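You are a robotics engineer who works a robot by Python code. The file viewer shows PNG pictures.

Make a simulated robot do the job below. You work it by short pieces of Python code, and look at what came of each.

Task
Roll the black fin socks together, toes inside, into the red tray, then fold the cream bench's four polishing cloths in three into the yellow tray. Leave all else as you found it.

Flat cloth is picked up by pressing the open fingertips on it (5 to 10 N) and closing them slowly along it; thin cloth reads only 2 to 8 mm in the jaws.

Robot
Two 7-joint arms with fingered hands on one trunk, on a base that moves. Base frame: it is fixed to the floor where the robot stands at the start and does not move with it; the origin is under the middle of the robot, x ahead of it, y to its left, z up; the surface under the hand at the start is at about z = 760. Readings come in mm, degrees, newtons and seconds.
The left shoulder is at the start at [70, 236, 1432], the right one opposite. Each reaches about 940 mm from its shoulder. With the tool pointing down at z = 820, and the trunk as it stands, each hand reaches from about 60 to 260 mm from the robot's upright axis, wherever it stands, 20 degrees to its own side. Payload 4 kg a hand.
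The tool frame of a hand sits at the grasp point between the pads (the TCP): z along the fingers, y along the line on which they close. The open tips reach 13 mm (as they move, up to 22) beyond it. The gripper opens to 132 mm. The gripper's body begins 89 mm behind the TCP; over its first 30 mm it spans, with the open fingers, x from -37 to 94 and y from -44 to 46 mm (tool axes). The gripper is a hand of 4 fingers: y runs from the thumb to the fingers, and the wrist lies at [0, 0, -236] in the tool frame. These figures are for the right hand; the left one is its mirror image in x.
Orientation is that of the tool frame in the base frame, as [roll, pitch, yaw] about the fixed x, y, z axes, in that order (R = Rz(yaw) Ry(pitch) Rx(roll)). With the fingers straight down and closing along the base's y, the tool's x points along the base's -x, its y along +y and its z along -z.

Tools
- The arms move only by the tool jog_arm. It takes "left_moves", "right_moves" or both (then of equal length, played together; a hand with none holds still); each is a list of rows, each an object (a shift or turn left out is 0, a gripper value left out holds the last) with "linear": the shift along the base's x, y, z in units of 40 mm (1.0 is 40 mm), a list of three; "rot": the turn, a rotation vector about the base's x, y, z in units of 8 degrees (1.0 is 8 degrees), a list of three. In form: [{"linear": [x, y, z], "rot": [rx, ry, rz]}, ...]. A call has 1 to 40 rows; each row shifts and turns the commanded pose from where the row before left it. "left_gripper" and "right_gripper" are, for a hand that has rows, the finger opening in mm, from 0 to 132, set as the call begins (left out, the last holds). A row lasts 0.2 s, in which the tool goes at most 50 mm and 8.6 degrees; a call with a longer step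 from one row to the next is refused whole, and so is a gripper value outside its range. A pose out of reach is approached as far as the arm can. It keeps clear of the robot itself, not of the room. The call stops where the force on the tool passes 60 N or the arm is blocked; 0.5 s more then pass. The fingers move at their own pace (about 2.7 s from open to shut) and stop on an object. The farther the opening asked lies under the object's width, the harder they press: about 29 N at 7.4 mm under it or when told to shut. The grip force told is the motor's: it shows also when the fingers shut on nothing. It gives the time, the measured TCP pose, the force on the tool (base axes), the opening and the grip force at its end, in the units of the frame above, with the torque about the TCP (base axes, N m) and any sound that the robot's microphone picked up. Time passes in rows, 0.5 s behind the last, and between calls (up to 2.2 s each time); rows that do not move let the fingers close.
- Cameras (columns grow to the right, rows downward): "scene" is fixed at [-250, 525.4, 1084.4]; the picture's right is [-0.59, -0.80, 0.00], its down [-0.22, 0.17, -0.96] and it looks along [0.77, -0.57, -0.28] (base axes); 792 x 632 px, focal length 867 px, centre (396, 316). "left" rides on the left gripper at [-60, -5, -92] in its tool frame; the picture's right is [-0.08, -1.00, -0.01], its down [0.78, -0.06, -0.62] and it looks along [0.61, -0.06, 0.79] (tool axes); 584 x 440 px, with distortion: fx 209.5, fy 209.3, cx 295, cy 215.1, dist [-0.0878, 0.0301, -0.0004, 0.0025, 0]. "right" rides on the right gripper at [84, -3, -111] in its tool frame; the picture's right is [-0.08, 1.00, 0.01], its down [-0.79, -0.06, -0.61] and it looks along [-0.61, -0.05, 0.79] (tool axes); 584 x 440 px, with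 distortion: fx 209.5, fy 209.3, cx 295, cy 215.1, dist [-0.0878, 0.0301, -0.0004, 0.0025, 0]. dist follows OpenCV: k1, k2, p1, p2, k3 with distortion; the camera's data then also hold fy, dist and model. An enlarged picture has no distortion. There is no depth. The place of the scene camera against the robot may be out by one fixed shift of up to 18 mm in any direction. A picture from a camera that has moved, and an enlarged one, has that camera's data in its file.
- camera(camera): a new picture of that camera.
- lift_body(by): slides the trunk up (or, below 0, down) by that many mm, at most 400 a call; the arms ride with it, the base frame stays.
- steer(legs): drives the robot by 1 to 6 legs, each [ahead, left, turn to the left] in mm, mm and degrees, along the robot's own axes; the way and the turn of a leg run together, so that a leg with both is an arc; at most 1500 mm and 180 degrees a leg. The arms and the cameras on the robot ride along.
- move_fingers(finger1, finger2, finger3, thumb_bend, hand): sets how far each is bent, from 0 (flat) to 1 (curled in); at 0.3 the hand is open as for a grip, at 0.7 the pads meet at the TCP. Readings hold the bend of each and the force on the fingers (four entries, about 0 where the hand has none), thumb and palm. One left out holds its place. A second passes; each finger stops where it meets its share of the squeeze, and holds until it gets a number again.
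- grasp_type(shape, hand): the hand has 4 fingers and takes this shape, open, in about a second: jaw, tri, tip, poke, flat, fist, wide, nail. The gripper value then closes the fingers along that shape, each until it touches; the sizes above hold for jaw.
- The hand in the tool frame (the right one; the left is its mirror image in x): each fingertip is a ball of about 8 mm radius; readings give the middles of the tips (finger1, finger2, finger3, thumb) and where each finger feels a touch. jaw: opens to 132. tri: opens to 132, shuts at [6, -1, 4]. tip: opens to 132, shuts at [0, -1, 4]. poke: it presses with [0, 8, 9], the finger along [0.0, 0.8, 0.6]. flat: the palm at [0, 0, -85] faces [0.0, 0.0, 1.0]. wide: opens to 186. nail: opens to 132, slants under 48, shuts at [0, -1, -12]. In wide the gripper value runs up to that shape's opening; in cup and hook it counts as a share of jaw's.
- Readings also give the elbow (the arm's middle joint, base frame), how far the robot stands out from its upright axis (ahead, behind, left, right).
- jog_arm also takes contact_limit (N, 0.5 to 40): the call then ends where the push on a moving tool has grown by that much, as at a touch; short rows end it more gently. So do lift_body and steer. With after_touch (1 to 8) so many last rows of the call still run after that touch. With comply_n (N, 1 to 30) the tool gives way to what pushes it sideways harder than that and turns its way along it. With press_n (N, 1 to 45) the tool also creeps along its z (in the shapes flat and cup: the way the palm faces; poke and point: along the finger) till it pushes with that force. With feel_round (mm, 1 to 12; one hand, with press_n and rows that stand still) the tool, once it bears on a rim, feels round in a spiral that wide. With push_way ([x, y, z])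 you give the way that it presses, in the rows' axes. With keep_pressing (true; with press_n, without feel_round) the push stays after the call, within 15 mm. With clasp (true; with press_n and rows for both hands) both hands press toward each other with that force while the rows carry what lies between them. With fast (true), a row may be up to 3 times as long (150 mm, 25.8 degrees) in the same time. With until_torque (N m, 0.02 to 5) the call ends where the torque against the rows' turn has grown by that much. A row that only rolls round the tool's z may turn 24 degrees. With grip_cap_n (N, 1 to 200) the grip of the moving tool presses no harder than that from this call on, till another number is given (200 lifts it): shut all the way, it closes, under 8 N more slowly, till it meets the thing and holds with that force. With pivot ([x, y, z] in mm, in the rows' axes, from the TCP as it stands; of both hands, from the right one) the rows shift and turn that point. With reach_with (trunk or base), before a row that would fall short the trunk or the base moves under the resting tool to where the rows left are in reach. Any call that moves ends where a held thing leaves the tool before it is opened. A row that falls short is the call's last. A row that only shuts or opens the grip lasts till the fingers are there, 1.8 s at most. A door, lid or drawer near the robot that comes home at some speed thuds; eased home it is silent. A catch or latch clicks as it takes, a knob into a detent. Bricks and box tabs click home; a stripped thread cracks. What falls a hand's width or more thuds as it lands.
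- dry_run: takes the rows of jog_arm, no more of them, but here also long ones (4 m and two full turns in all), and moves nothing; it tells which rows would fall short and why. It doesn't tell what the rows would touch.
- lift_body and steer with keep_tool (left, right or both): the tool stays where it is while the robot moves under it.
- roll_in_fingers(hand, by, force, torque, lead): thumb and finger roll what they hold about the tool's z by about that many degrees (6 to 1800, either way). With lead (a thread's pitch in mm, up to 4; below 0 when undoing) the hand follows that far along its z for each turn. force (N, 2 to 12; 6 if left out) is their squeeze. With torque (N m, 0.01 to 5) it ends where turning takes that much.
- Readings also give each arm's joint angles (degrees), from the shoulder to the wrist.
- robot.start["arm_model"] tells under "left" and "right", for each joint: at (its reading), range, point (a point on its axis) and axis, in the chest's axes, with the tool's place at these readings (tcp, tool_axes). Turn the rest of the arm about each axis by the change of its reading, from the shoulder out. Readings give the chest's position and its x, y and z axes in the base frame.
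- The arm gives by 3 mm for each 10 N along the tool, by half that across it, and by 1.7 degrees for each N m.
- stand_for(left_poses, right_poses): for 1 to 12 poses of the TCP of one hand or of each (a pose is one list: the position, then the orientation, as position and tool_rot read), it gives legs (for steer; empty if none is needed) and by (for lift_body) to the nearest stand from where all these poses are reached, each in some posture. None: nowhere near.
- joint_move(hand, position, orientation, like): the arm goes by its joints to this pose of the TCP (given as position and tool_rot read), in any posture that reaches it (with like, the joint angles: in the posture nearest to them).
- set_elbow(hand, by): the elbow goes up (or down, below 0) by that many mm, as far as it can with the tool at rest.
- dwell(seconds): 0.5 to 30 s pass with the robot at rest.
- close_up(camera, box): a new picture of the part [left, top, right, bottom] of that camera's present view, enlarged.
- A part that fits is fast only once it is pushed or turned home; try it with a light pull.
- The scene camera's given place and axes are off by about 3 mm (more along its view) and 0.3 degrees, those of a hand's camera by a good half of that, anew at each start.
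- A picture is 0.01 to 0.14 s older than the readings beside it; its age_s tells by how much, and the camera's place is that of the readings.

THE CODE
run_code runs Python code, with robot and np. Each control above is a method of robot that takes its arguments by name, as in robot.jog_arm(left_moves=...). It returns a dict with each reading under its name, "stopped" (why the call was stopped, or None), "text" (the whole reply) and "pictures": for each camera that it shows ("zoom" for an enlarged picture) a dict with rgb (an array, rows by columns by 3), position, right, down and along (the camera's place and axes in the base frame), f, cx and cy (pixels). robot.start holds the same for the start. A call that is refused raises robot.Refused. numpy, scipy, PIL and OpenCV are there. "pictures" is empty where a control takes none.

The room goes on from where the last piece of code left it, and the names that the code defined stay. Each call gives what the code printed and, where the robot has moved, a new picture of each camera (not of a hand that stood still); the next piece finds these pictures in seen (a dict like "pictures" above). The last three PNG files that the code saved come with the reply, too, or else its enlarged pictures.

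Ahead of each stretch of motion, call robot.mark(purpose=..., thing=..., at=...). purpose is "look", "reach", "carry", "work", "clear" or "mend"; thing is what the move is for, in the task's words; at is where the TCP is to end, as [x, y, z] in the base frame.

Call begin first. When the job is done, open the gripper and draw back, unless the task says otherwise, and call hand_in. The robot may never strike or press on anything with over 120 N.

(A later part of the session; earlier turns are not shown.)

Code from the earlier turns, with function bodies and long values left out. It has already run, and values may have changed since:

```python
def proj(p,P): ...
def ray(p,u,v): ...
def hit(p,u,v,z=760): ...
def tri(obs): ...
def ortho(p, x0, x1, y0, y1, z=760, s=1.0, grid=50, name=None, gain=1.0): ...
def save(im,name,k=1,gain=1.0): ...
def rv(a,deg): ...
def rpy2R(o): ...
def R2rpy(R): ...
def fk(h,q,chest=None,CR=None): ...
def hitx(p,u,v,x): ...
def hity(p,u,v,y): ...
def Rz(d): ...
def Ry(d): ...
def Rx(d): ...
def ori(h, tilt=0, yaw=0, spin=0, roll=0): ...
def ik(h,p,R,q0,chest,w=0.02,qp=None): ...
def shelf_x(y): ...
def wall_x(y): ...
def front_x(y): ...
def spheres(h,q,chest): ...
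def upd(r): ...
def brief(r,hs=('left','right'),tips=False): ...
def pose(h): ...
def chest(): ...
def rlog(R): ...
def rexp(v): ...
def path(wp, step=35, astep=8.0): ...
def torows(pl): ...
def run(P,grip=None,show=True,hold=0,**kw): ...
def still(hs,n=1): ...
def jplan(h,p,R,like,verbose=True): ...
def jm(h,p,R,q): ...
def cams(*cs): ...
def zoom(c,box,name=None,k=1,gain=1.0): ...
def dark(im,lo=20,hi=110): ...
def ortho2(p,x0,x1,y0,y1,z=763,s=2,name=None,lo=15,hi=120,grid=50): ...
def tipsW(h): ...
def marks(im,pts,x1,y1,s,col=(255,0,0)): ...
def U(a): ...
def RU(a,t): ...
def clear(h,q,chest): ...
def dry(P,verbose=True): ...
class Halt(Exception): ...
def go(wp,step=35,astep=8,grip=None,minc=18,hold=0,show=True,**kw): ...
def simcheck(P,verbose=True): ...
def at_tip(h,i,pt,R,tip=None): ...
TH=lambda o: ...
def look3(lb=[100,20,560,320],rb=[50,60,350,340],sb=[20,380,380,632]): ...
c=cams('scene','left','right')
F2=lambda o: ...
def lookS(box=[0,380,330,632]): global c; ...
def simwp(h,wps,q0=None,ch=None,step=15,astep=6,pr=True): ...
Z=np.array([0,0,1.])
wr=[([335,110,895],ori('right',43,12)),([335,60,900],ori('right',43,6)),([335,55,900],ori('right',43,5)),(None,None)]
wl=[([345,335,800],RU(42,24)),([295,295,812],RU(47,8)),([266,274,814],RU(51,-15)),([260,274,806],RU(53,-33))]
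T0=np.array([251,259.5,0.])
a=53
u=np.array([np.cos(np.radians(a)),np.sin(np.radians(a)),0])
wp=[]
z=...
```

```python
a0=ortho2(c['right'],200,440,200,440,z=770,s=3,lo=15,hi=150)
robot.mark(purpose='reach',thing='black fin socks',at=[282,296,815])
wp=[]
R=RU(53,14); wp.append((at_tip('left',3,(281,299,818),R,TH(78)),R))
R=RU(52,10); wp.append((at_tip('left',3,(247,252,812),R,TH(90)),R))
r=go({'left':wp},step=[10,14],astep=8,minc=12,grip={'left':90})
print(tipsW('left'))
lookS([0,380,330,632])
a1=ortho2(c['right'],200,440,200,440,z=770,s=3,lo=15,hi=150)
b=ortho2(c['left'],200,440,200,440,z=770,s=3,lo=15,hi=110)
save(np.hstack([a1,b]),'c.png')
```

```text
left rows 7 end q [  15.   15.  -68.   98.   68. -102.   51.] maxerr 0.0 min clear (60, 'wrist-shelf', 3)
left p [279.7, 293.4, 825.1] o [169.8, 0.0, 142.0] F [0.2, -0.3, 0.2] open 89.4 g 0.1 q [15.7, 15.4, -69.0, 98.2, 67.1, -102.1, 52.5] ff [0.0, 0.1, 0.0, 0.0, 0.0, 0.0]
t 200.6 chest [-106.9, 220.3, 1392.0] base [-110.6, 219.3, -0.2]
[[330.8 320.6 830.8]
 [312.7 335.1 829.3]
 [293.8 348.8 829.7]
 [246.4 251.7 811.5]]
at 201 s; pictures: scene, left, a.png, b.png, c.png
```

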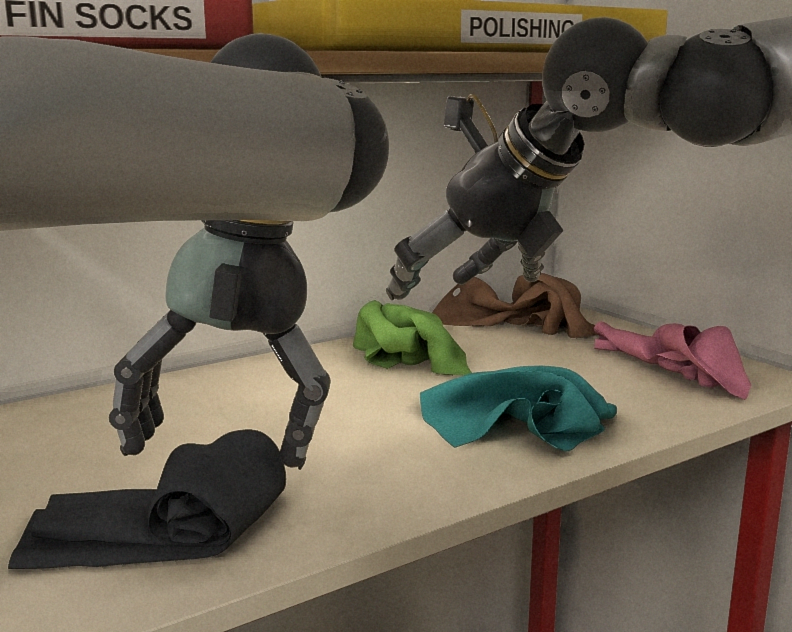

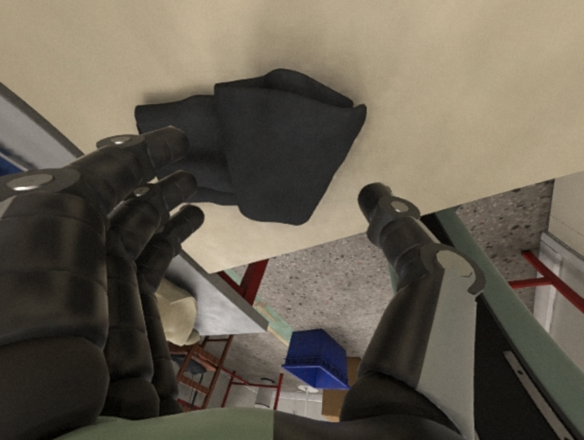

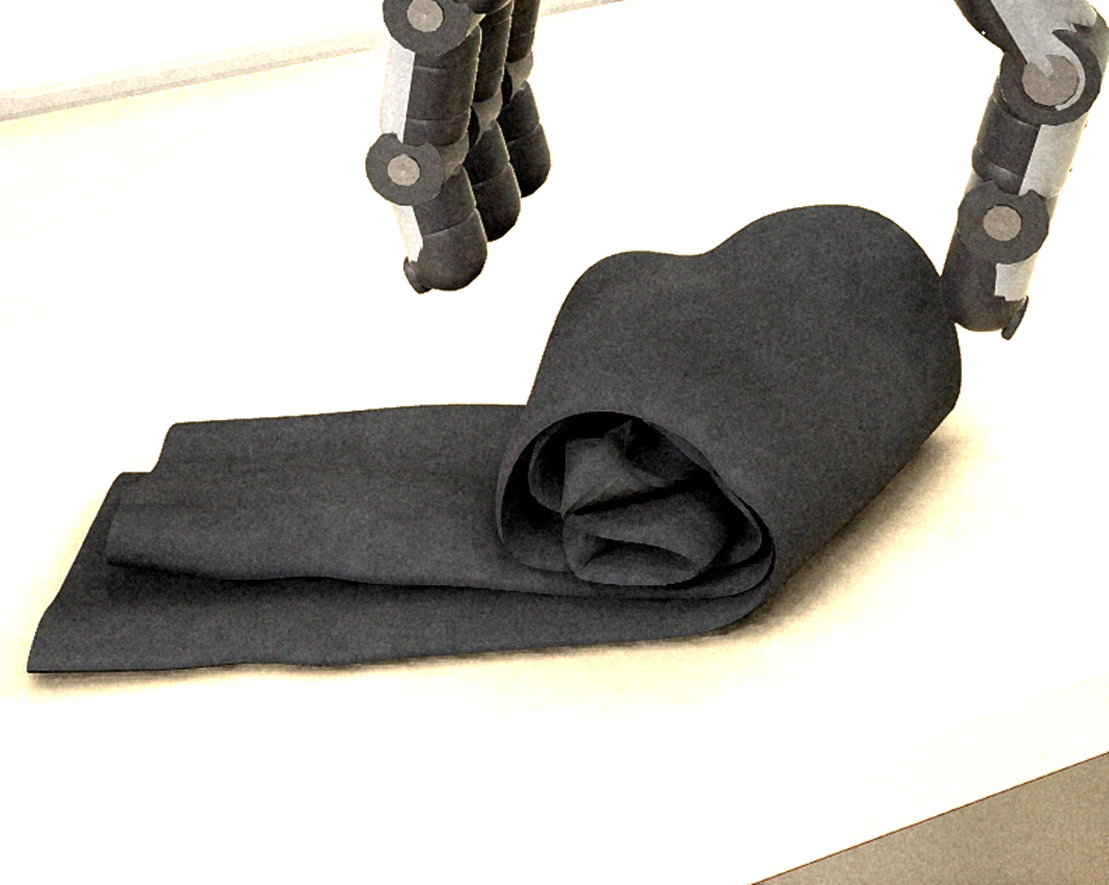

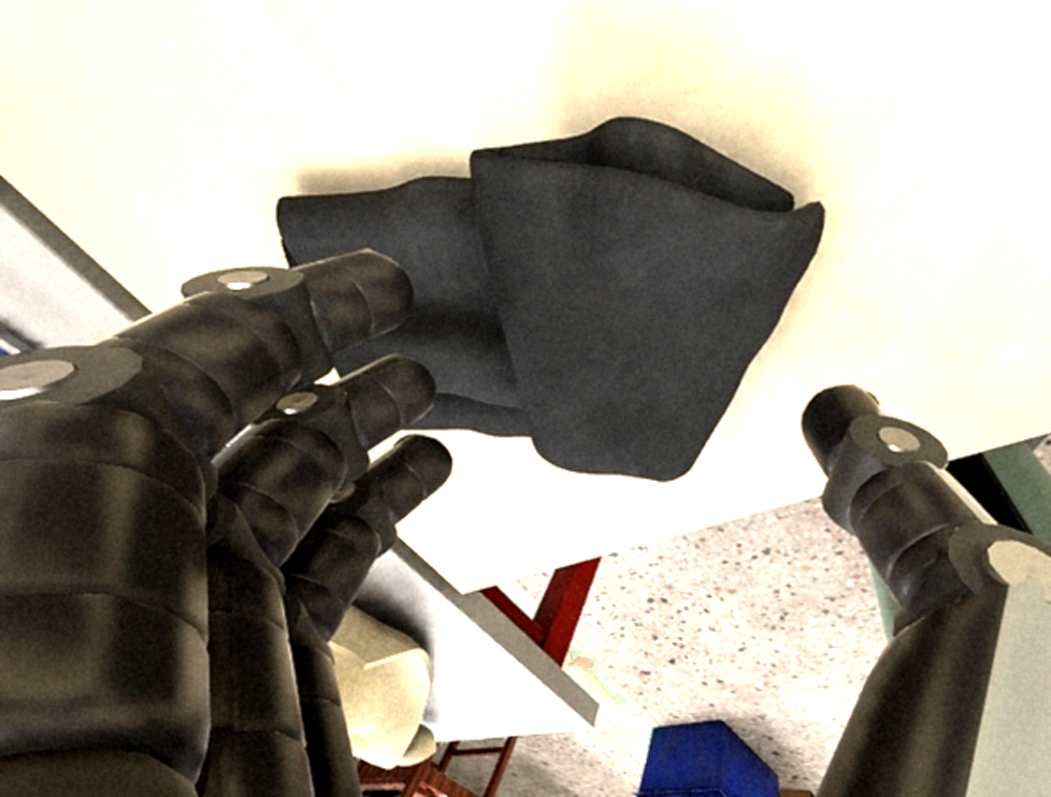

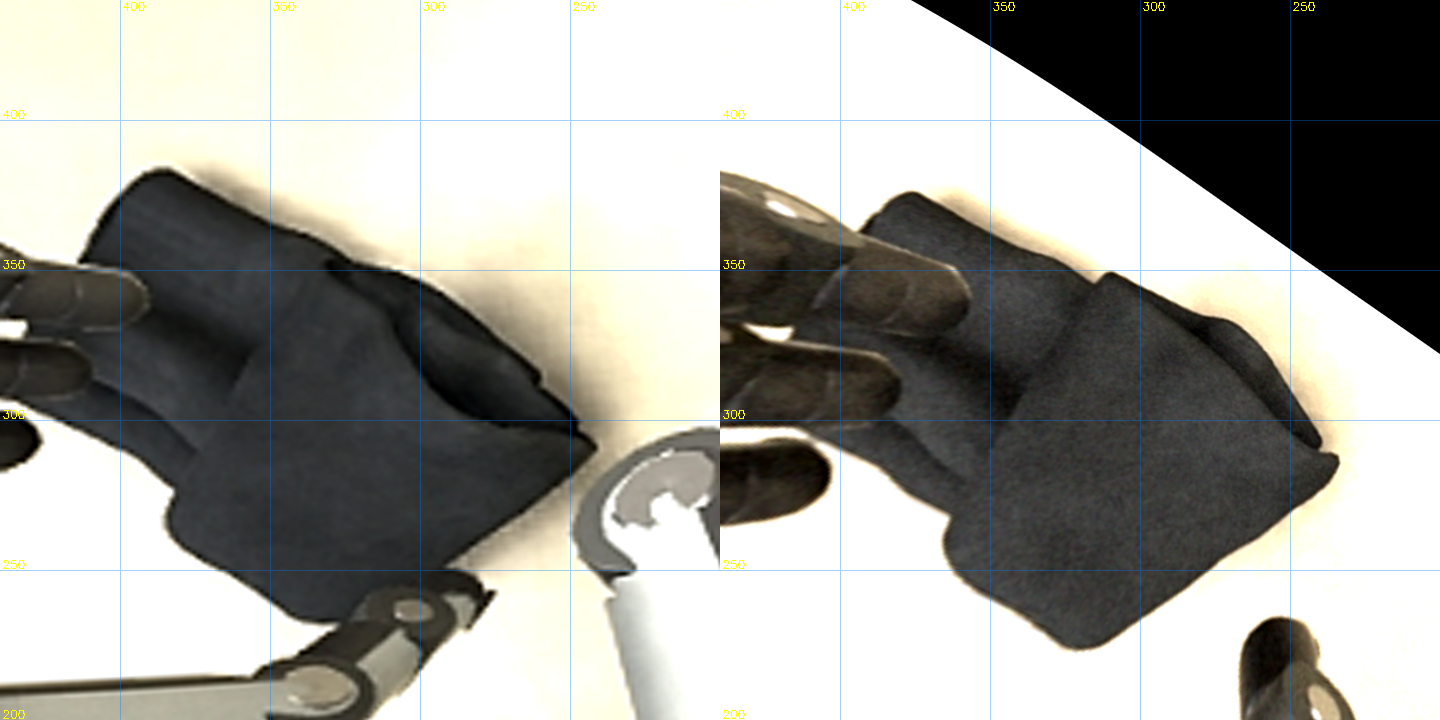

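```python
robot.mark(purpose='work',thing='black fin socks',at=[288,301,782])
T0=np.array([251,257,0.]); a=50; u=np.array([np.cos(np.radians(a)),np.sin(np.radians(a)),0])
R=RU(a,10)
r=go({'left':[(at_tip('left',3,T0+Z*772,R,TH(90)),R)]},step=10,astep=8,minc=12,show=False)
wp=[]
for k in range(1,9):
    o=90-9.7*k; R=RU(a,10+2.2*k); wp.append((at_tip('left',3,T0+(5.4*k)*u+Z*771.5,R,TH(o)),R))
r=go({'left':wp},step=20,astep=8,minc=12,grip={'left':8},grip_cap_n=10,hold=3)
print(tipsW('left'))
lookS([0,380,330,632])
```

```text
left rows 8 end q [ 26.  12. -94.  84.  73. -98.  65.] maxerr 0.0 min clear (74, 'palm-bench', 8)
left p [286.8, 299.4, 782.4] o [152.4, -0.1, 139.9] F [0.0, -0.9, 1.7] open 11.4 g 9.9 q [25.9, 13.0, -93.2, 85.3, 68.6, -97.7, 68.7] ff [0.1, 0.0, 0.1, 0.0, 0.1, 0.0]
t 204.7 chest [-106.8, 220.2, 1391.9] base [-110.5, 219.3, -0.2]
[[310.  292.1 781.3]
 [293.2 308.  782. ]
 [274.8 321.9 781.3]
 [277.7 288.1 771.7]]
at 205 s; pictures: scene, left, a.png, b.png, c.png
```

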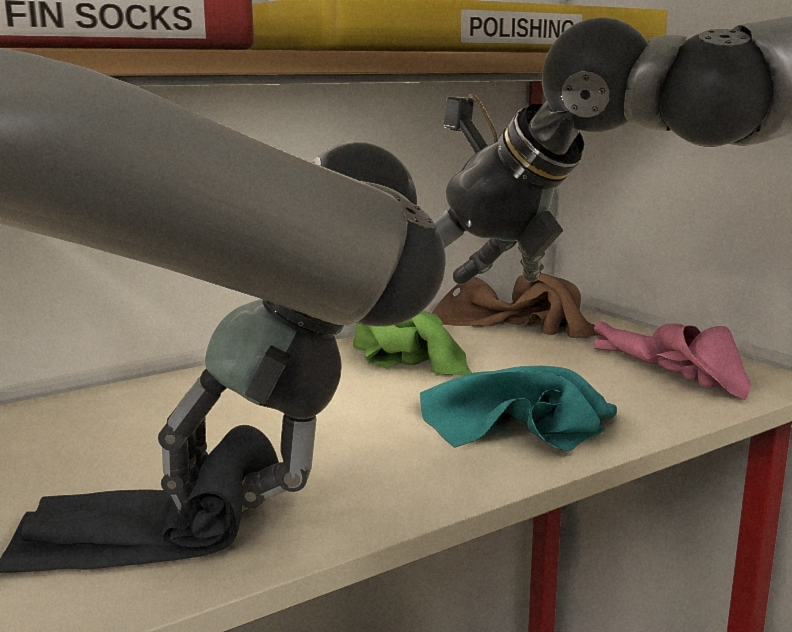

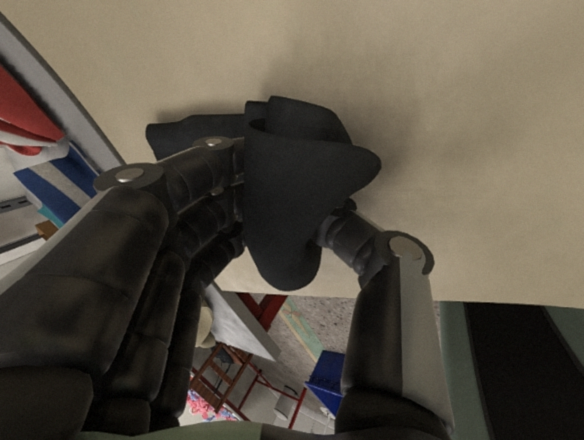

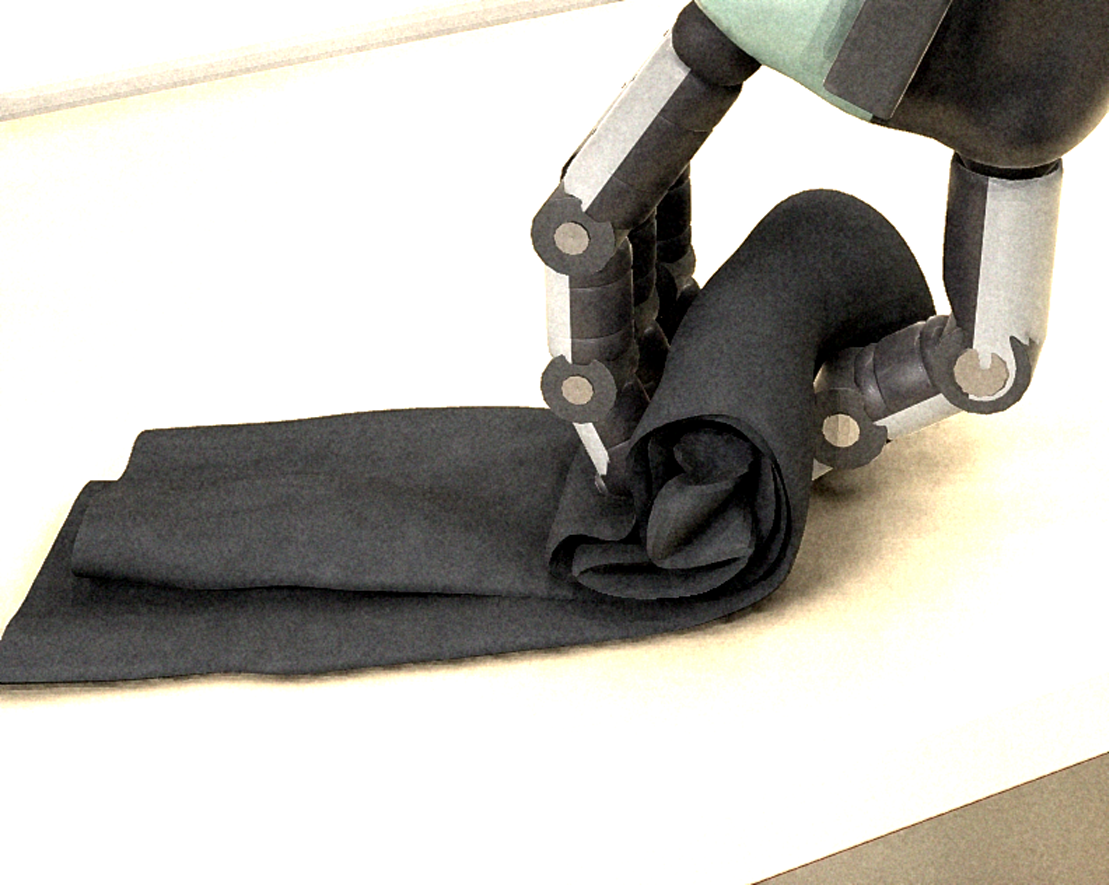

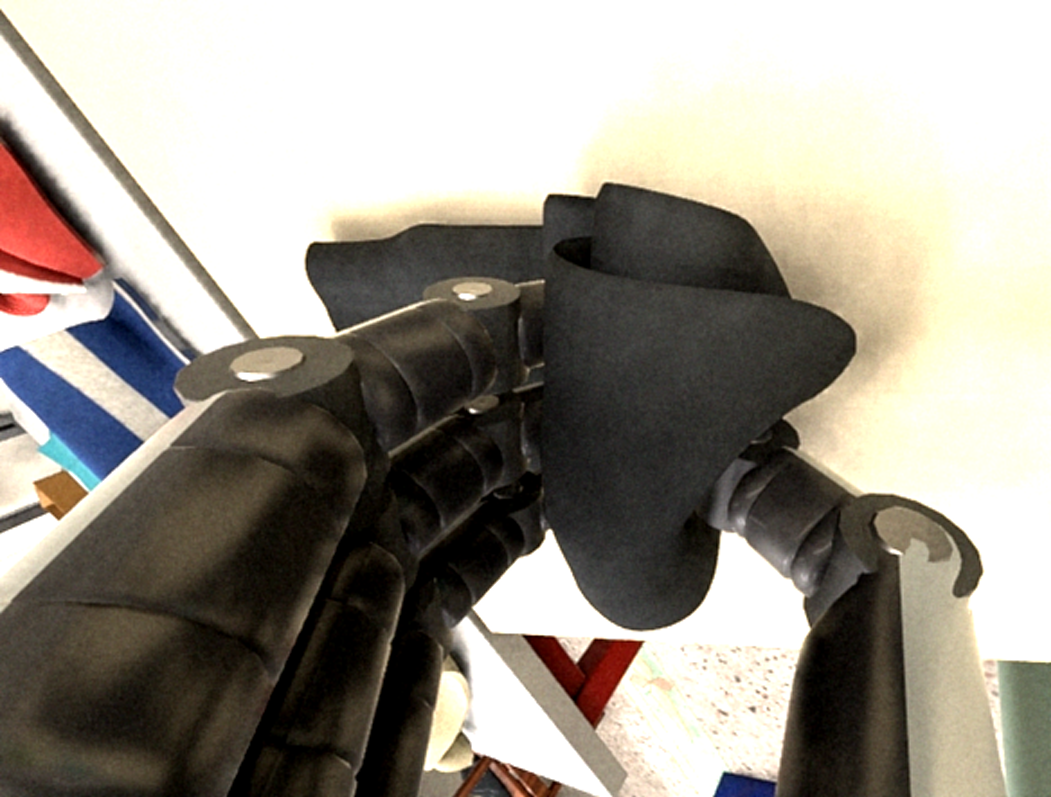

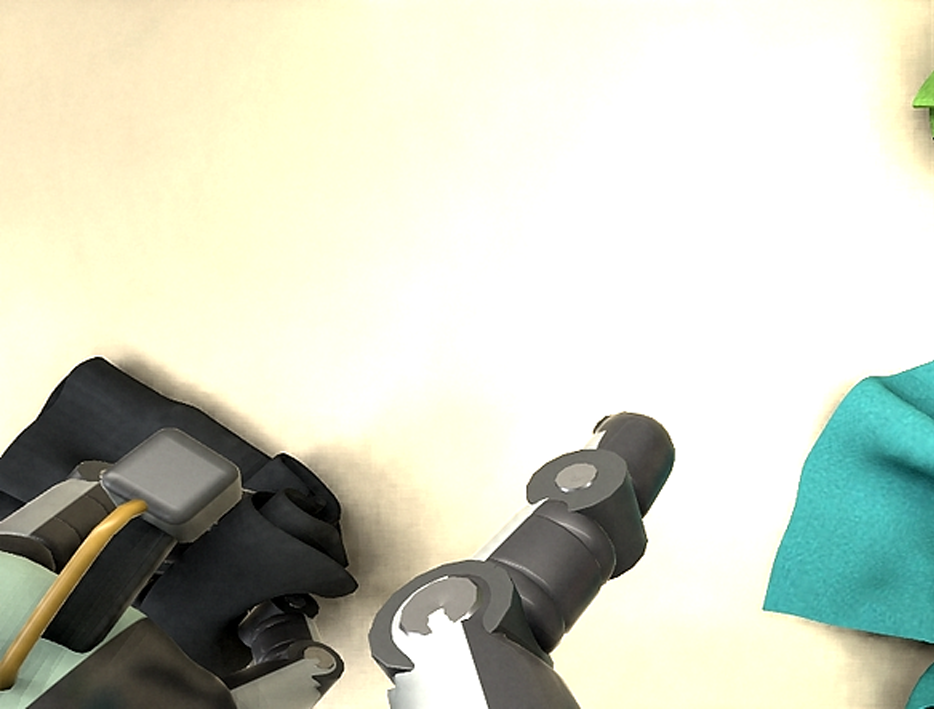

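```python
robot.mark(purpose='work',thing='black fin socks',at=[305,345,808])
wl=[([276,286,800],RU(53,14)),([264,272,811],RU(56,-12)),([260,270,803],RU(58,-32))]
r=go({'left':wl},step=14,astep=6,minc=12)
T0=tipsW('left')[3].copy(); print(T0); z0=T0[2]; T0[2]=0; a=60; u=np.array([np.cos(np.radians(a)),np.sin(np.radians(a)),0])
z=zoom('scene',[0,380,330,632]); mid=dark(z['rgb'],10,110)
wp=[]
for o,t,s,z in [(22,-27,1,806),(32,-20,6,806),(42,-13,13,806),(52,-6,21,805),(62,1,30,803),(70,7,39,801),(70,12,48,798),(70,16,57,795),(70,18,65,792)]:
    R=RU(a,t); wp.append((at_tip('left',3,T0+s*u+Z*z,R,TH(o)),R))
r=go({'left':wp},step=25,astep=8,minc=12,grip={'left':70})
print(tipsW('left'))
lookS([0,380,330,632])
```

```text
left rows 12 end q [   1.  -13.   -9.   85.   59. -110.   10.] maxerr 0.0 min clear (41, 'wrist-shelf', 10)
left hand would fall short: row 12 (row 12: the arm would meet the robot's body; short by 2.0 mm and 4.0 degrees; another posture of the arm reaches the last pose; with reach_with the robot looks for a place from which the rows are in reach)
Traceback (most recent call last):
  File "code95", line 3, in <module>
    r=go({'left':wl},step=14,astep=6,minc=12)
  File "code32", line 42, in go
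    if not dry(P): raise Halt('reach')
                   ^^^^^^^^^^^^^^^^^^^
Halt: reach
at 205 s; pictures: scene
```

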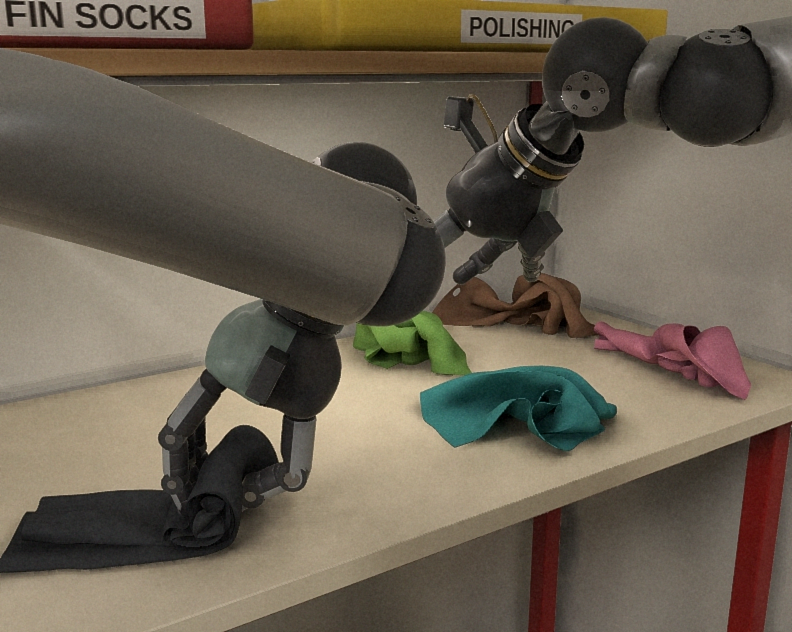

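```python
wl=[([279,290,800],RU(53,14)),([271,281,811],RU(56,-12)),([268,279,803],RU(58,-29))]
r=go({'left':wl},step=14,astep=6,minc=12)
T0=tipsW('left')[3].copy(); print(T0); z0=T0[2]; T0[2]=0; a=60; u=np.array([np.cos(np.radians(a)),np.sin(np.radians(a)),0])
z=zoom('scene',[0,380,330,632]); mid=dark(z['rgb'],10,110)
wp=[]
for o,t,s,z in [(22,-24,1,806),(32,-18,6,806),(42,-12,13,806),(52,-5,21,805),(62,1,30,803),(70,7,39,801),(70,12,48,798),(70,16,57,795),(70,18,65,792)]:
    R=RU(a,t); wp.append((at_tip('left',3,T0+s*u+Z*z,R,TH(o)),R))
r=go({'left':wp},step=25,astep=8,minc=12,grip={'left':70})
print(tipsW('left'))
lookS([0,380,330,632])
```

```text
left rows 11 end q [   2.  -11.  -11.   86.   59. -109.   11.] maxerr 0.0 min clear (36, 'wrist-shelf', 10)
left p [268.5, 279.2, 803.3] o [-153.1, -0.1, 148.0] F [-0.3, -0.1, 0.2] open 10.7 g 10.0 q [2.5, -9.0, -15.9, 85.7, 66.7, -109.7, 8.3] ff [0.1, 0.0, 0.0, 0.1, 0.0, 0.0]
t 208.1 chest [-107.2, 220.2, 1392.2] base [-110.6, 219.3, -0.2]
[259.7 264.5 808.9]
left rows 9 end q [  19.   18.  -71.   92.   74. -100.   53.] maxerr 0.0 min clear (40, 'wrist-shelf', 2)
left p [312.5, 356.8, 810.6] o [161.8, 0.2, 149.8] F [-0.7, -0.5, 0.9] open 70.3 g 0.1 q [17.8, 19.0, -69.5, 93.7, 67.9, -99.2, 58.1] ff [0.0, 0.0, 0.0, 0.0, 0.0, 0.0]
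t 210.9 chest [-106.9, 220.6, 1392.1] base [-110.6, 219.3, -0.1]
[[352.8 381.  819.4]
 [334.3 393.3 819.7]
 [313.8 404.7 819. ]
 [291.6 320.7 792.4]]
at 211 s; pictures: scene, left, a.png, b.png, c.png
```

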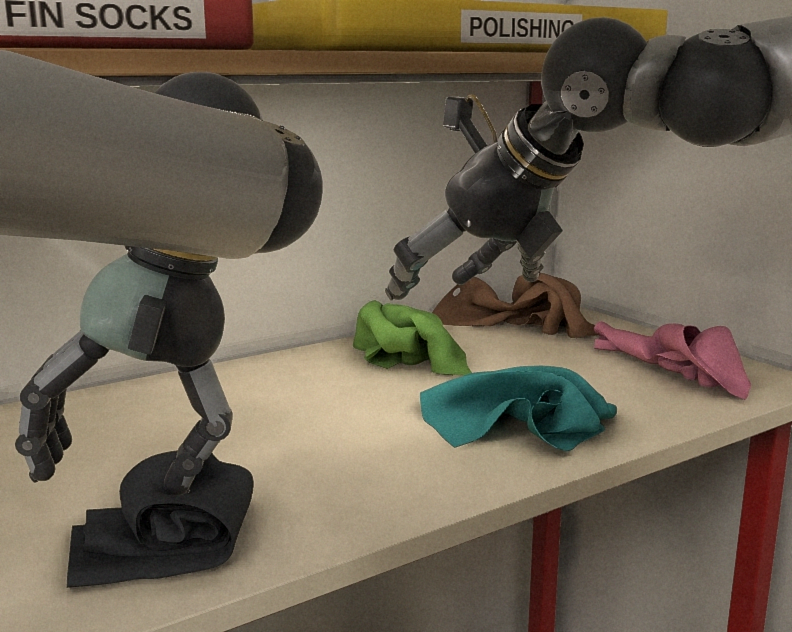

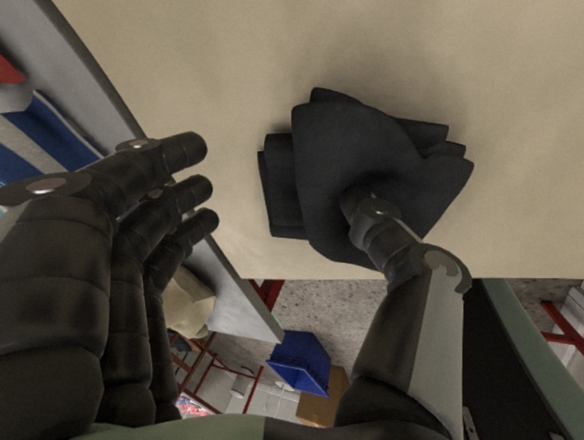

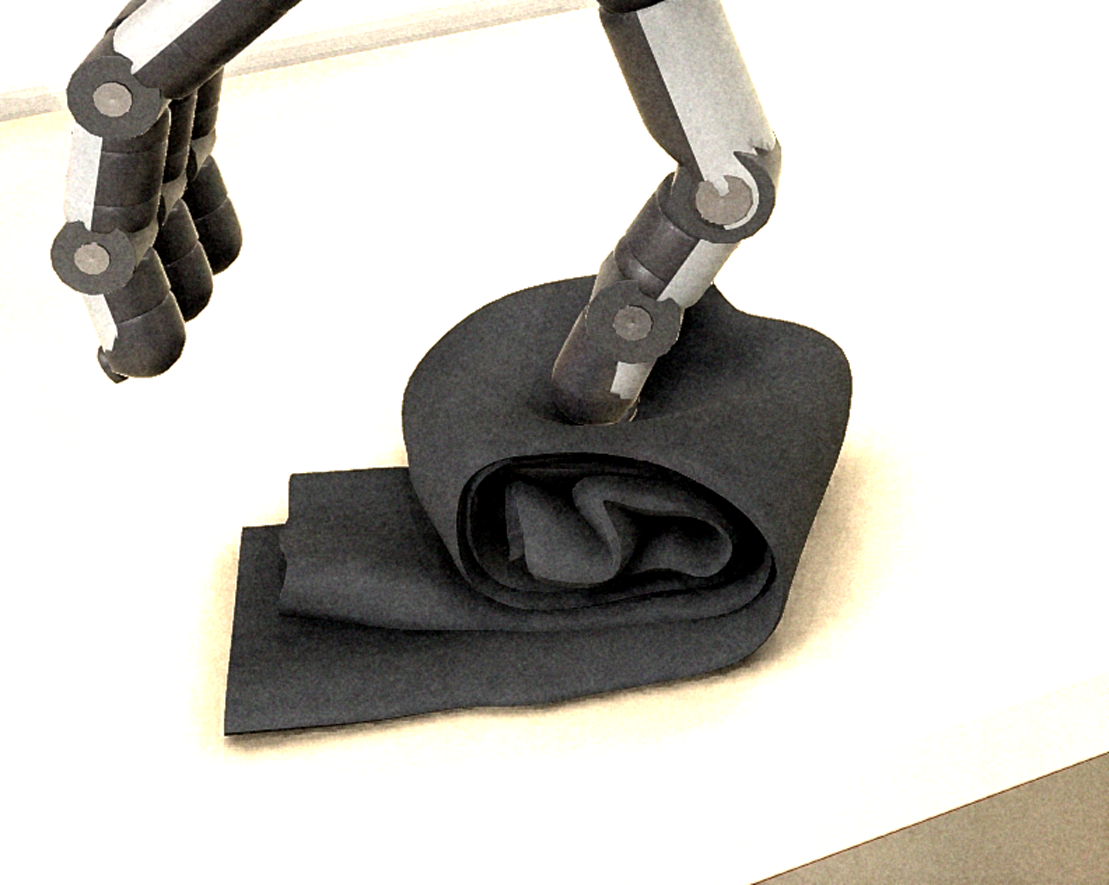

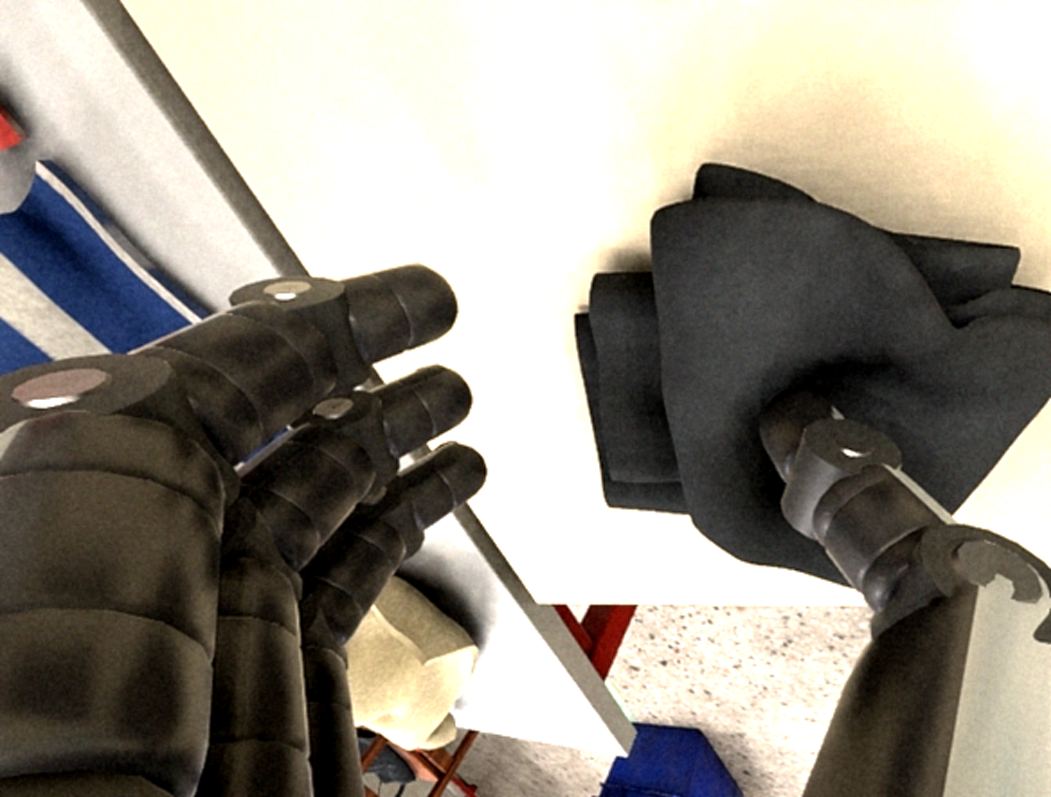

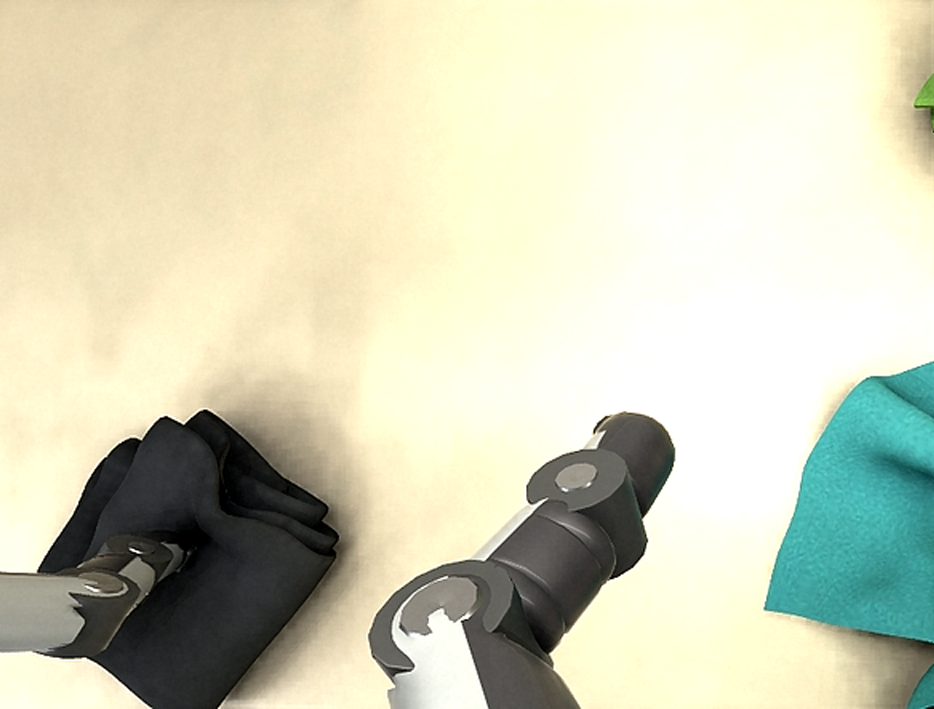

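```python
robot.mark(purpose='reach',thing='black fin socks',at=[285,305,825])
wp=[]
R=RU(60,15); wp.append((at_tip('left',3,(289,315,820),R,TH(80)),R))
R=RU(58,10); wp.append((at_tip('left',3,(258,260,814),R,TH(94)),R))
r=go({'left':wp},step=[10,15],astep=8,minc=12,grip={'left':94})
print(tipsW('left'))
lookS([0,380,330,632])
a1=ortho2(c['right'],200,440,200,440,z=770,s=3,lo=15,hi=150)
b=ortho2(c['left'],200,440,200,440,z=770,s=3,lo=15,hi=110)
save(np.hstack([a1,b]),'c.png')
```

```text
left rows 7 end q [  16.   16.  -67.   98.   68. -103.   55.] maxerr 0.0 min clear (53, 'wrist-shelf', 3)
left p [287.8, 306.1, 827.4] o [170.0, 0.0, 148.1] F [-0.2, -0.3, 0.0] open 94.0 g 0.0 q [14.6, 15.8, -65.1, 98.5, 63.5, -102.7, 58.3] ff [0.0, 0.0, 0.0, 0.0, 0.1, 0.0]
t 212.8 chest [-107.1, 220.2, 1392.0] base [-110.6, 219.3, -0.2]
[[336.7 339.5 832.2]
 [316.  352.4 832. ]
 [297.9 364.5 831. ]
 [258.8 258.5 813.3]]
at 213 s; pictures: scene, left, a.png, b.png, c.png
```

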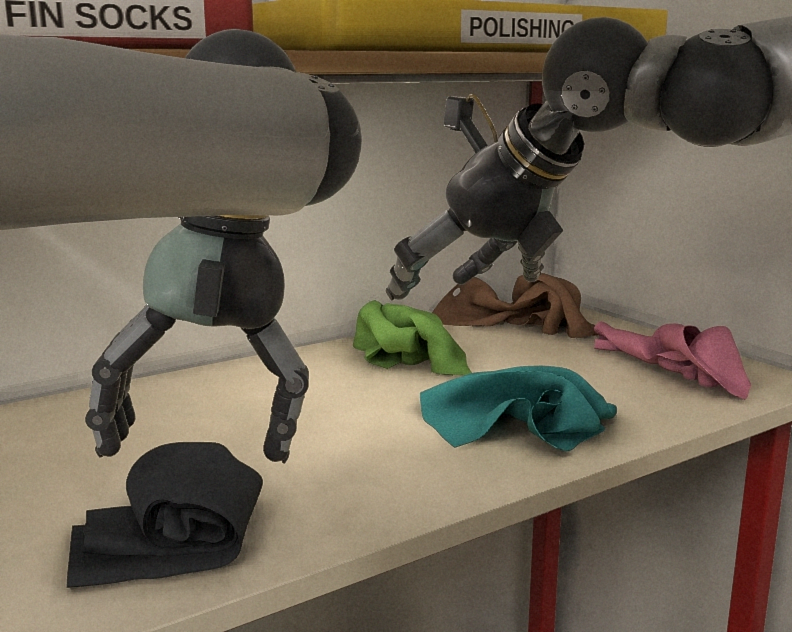

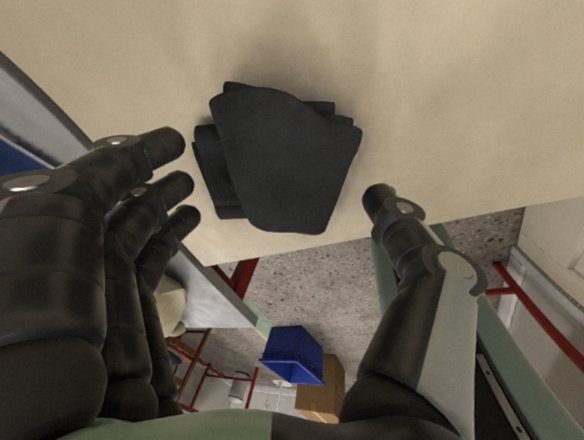

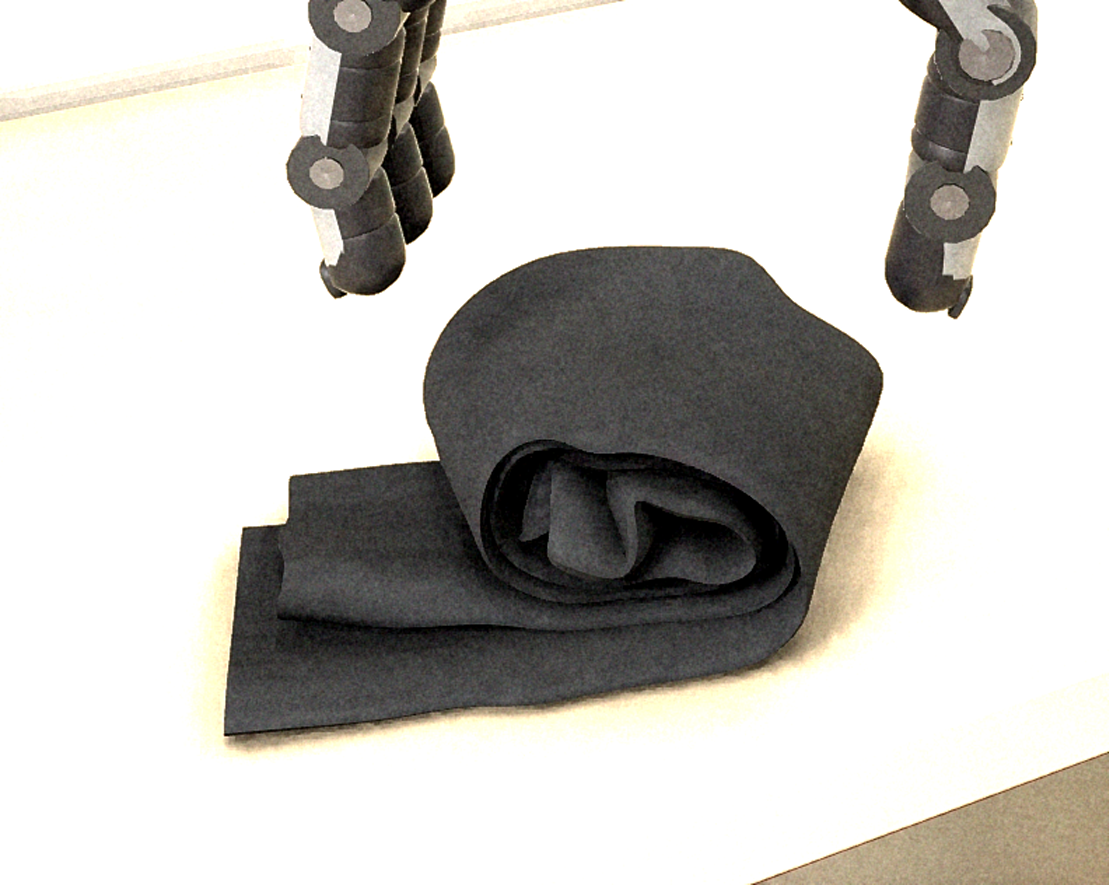

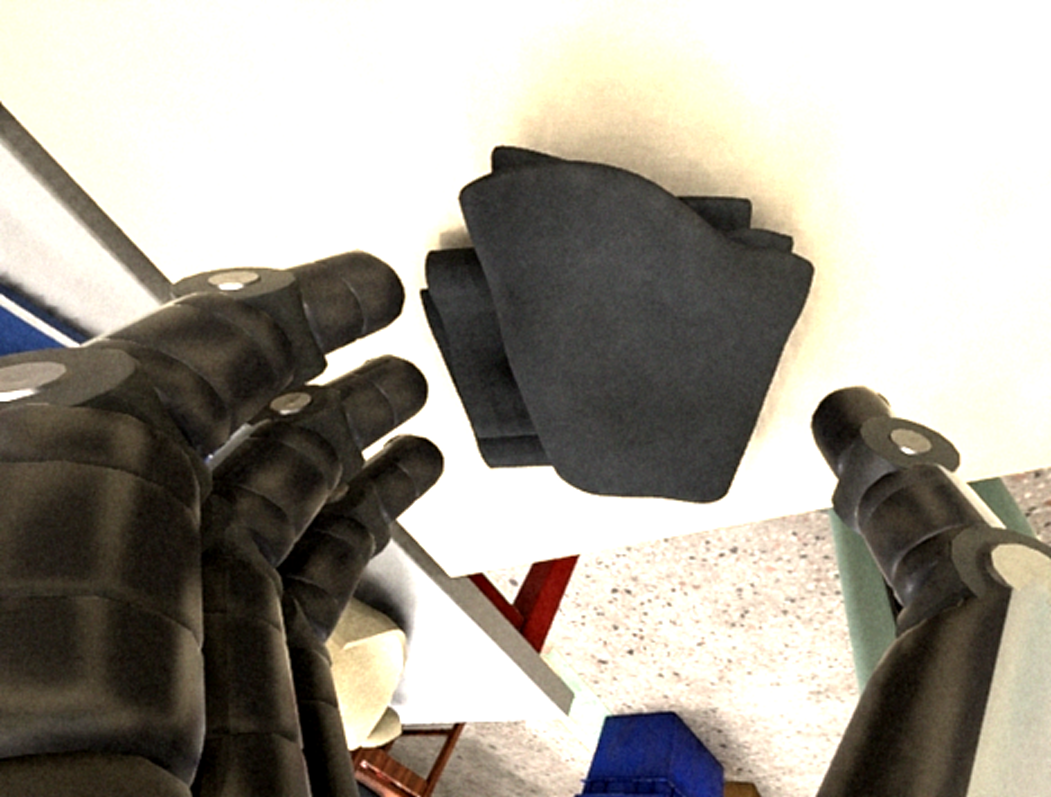

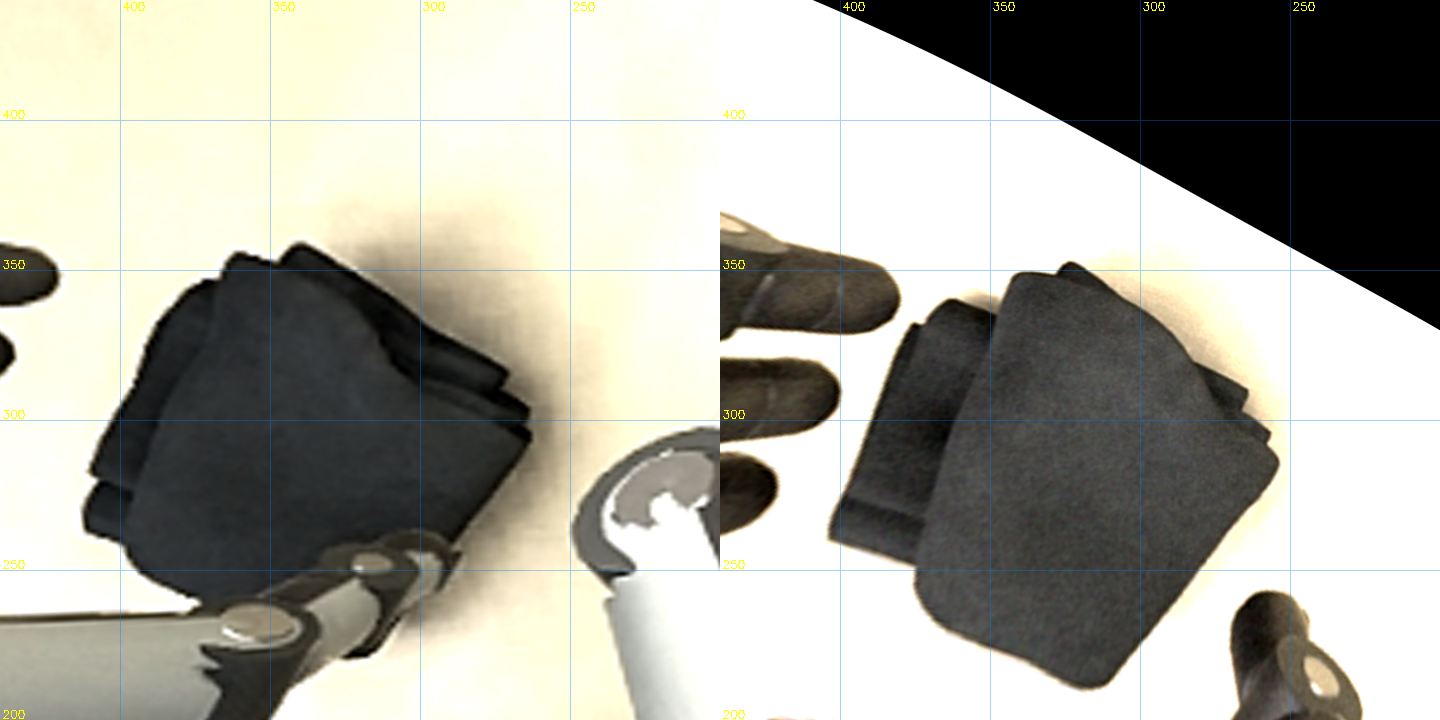

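```python
robot.mark(purpose='work',thing='black fin socks',at=[305,350,810])
T0=np.array([257,265,0.]); a=61; u=np.array([np.cos(np.radians(a)),np.sin(np.radians(a)),0])
R=RU(a,8)
r=go({'left':[(at_tip('left',3,T0+Z*772,R,TH(94)),R)]},step=10,astep=8,minc=12,show=False)
wp=[]
for k in range(1,9):
    o=94-10*k; R=RU(a,8+2.2*k); wp.append((at_tip('left',3,T0+(5.9*k)*u+Z*771.5,R,TH(o)),R))
r=go({'left':wp},step=20,astep=8,minc=12,grip={'left':8},grip_cap_n=10,hold=3)
print(tipsW('left'))
lookS([0,380,330,632])
wl=[([283,305,800],RU(62,13)),([276,294,811],RU(63,-12)),([273,291,803],RU(64,-29))]
P=path({'left':wl},14,6); simcheck(P); print(dry(P))
```

```text
left rows 8 end q [  24.   14.  -87.   84.   68. -101.   74.] maxerr 0.0 min clear (75, 'palm-bench', 8)
left p [286.2, 317.4, 782.1] o [154.6, 0.3, 151.1] F [-0.2, -0.7, 2.1] open 13.4 g 10.2 q [24.2, 13.8, -87.6, 85.0, 68.9, -100.5, 73.5] ff [0.0, 0.0, 0.1, 0.0, 0.0, 0.0]
t 216.5 chest [-106.9, 220.4, 1392.0] base [-110.6, 219.3, -0.2]
[[311.5 316.3 781.8]
 [292.8 329.7 781.8]
 [270.6 338.1 781.4]
 [277.  302.1 770.7]]
left rows 11 end q [   1.  -12.   -7.   87.   60. -108.   13.] maxerr 0.0 min clear (40, 'wrist-shelf', 9)
True
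at 218 s; pictures: scene, left, a.png, b.png, c.png
```

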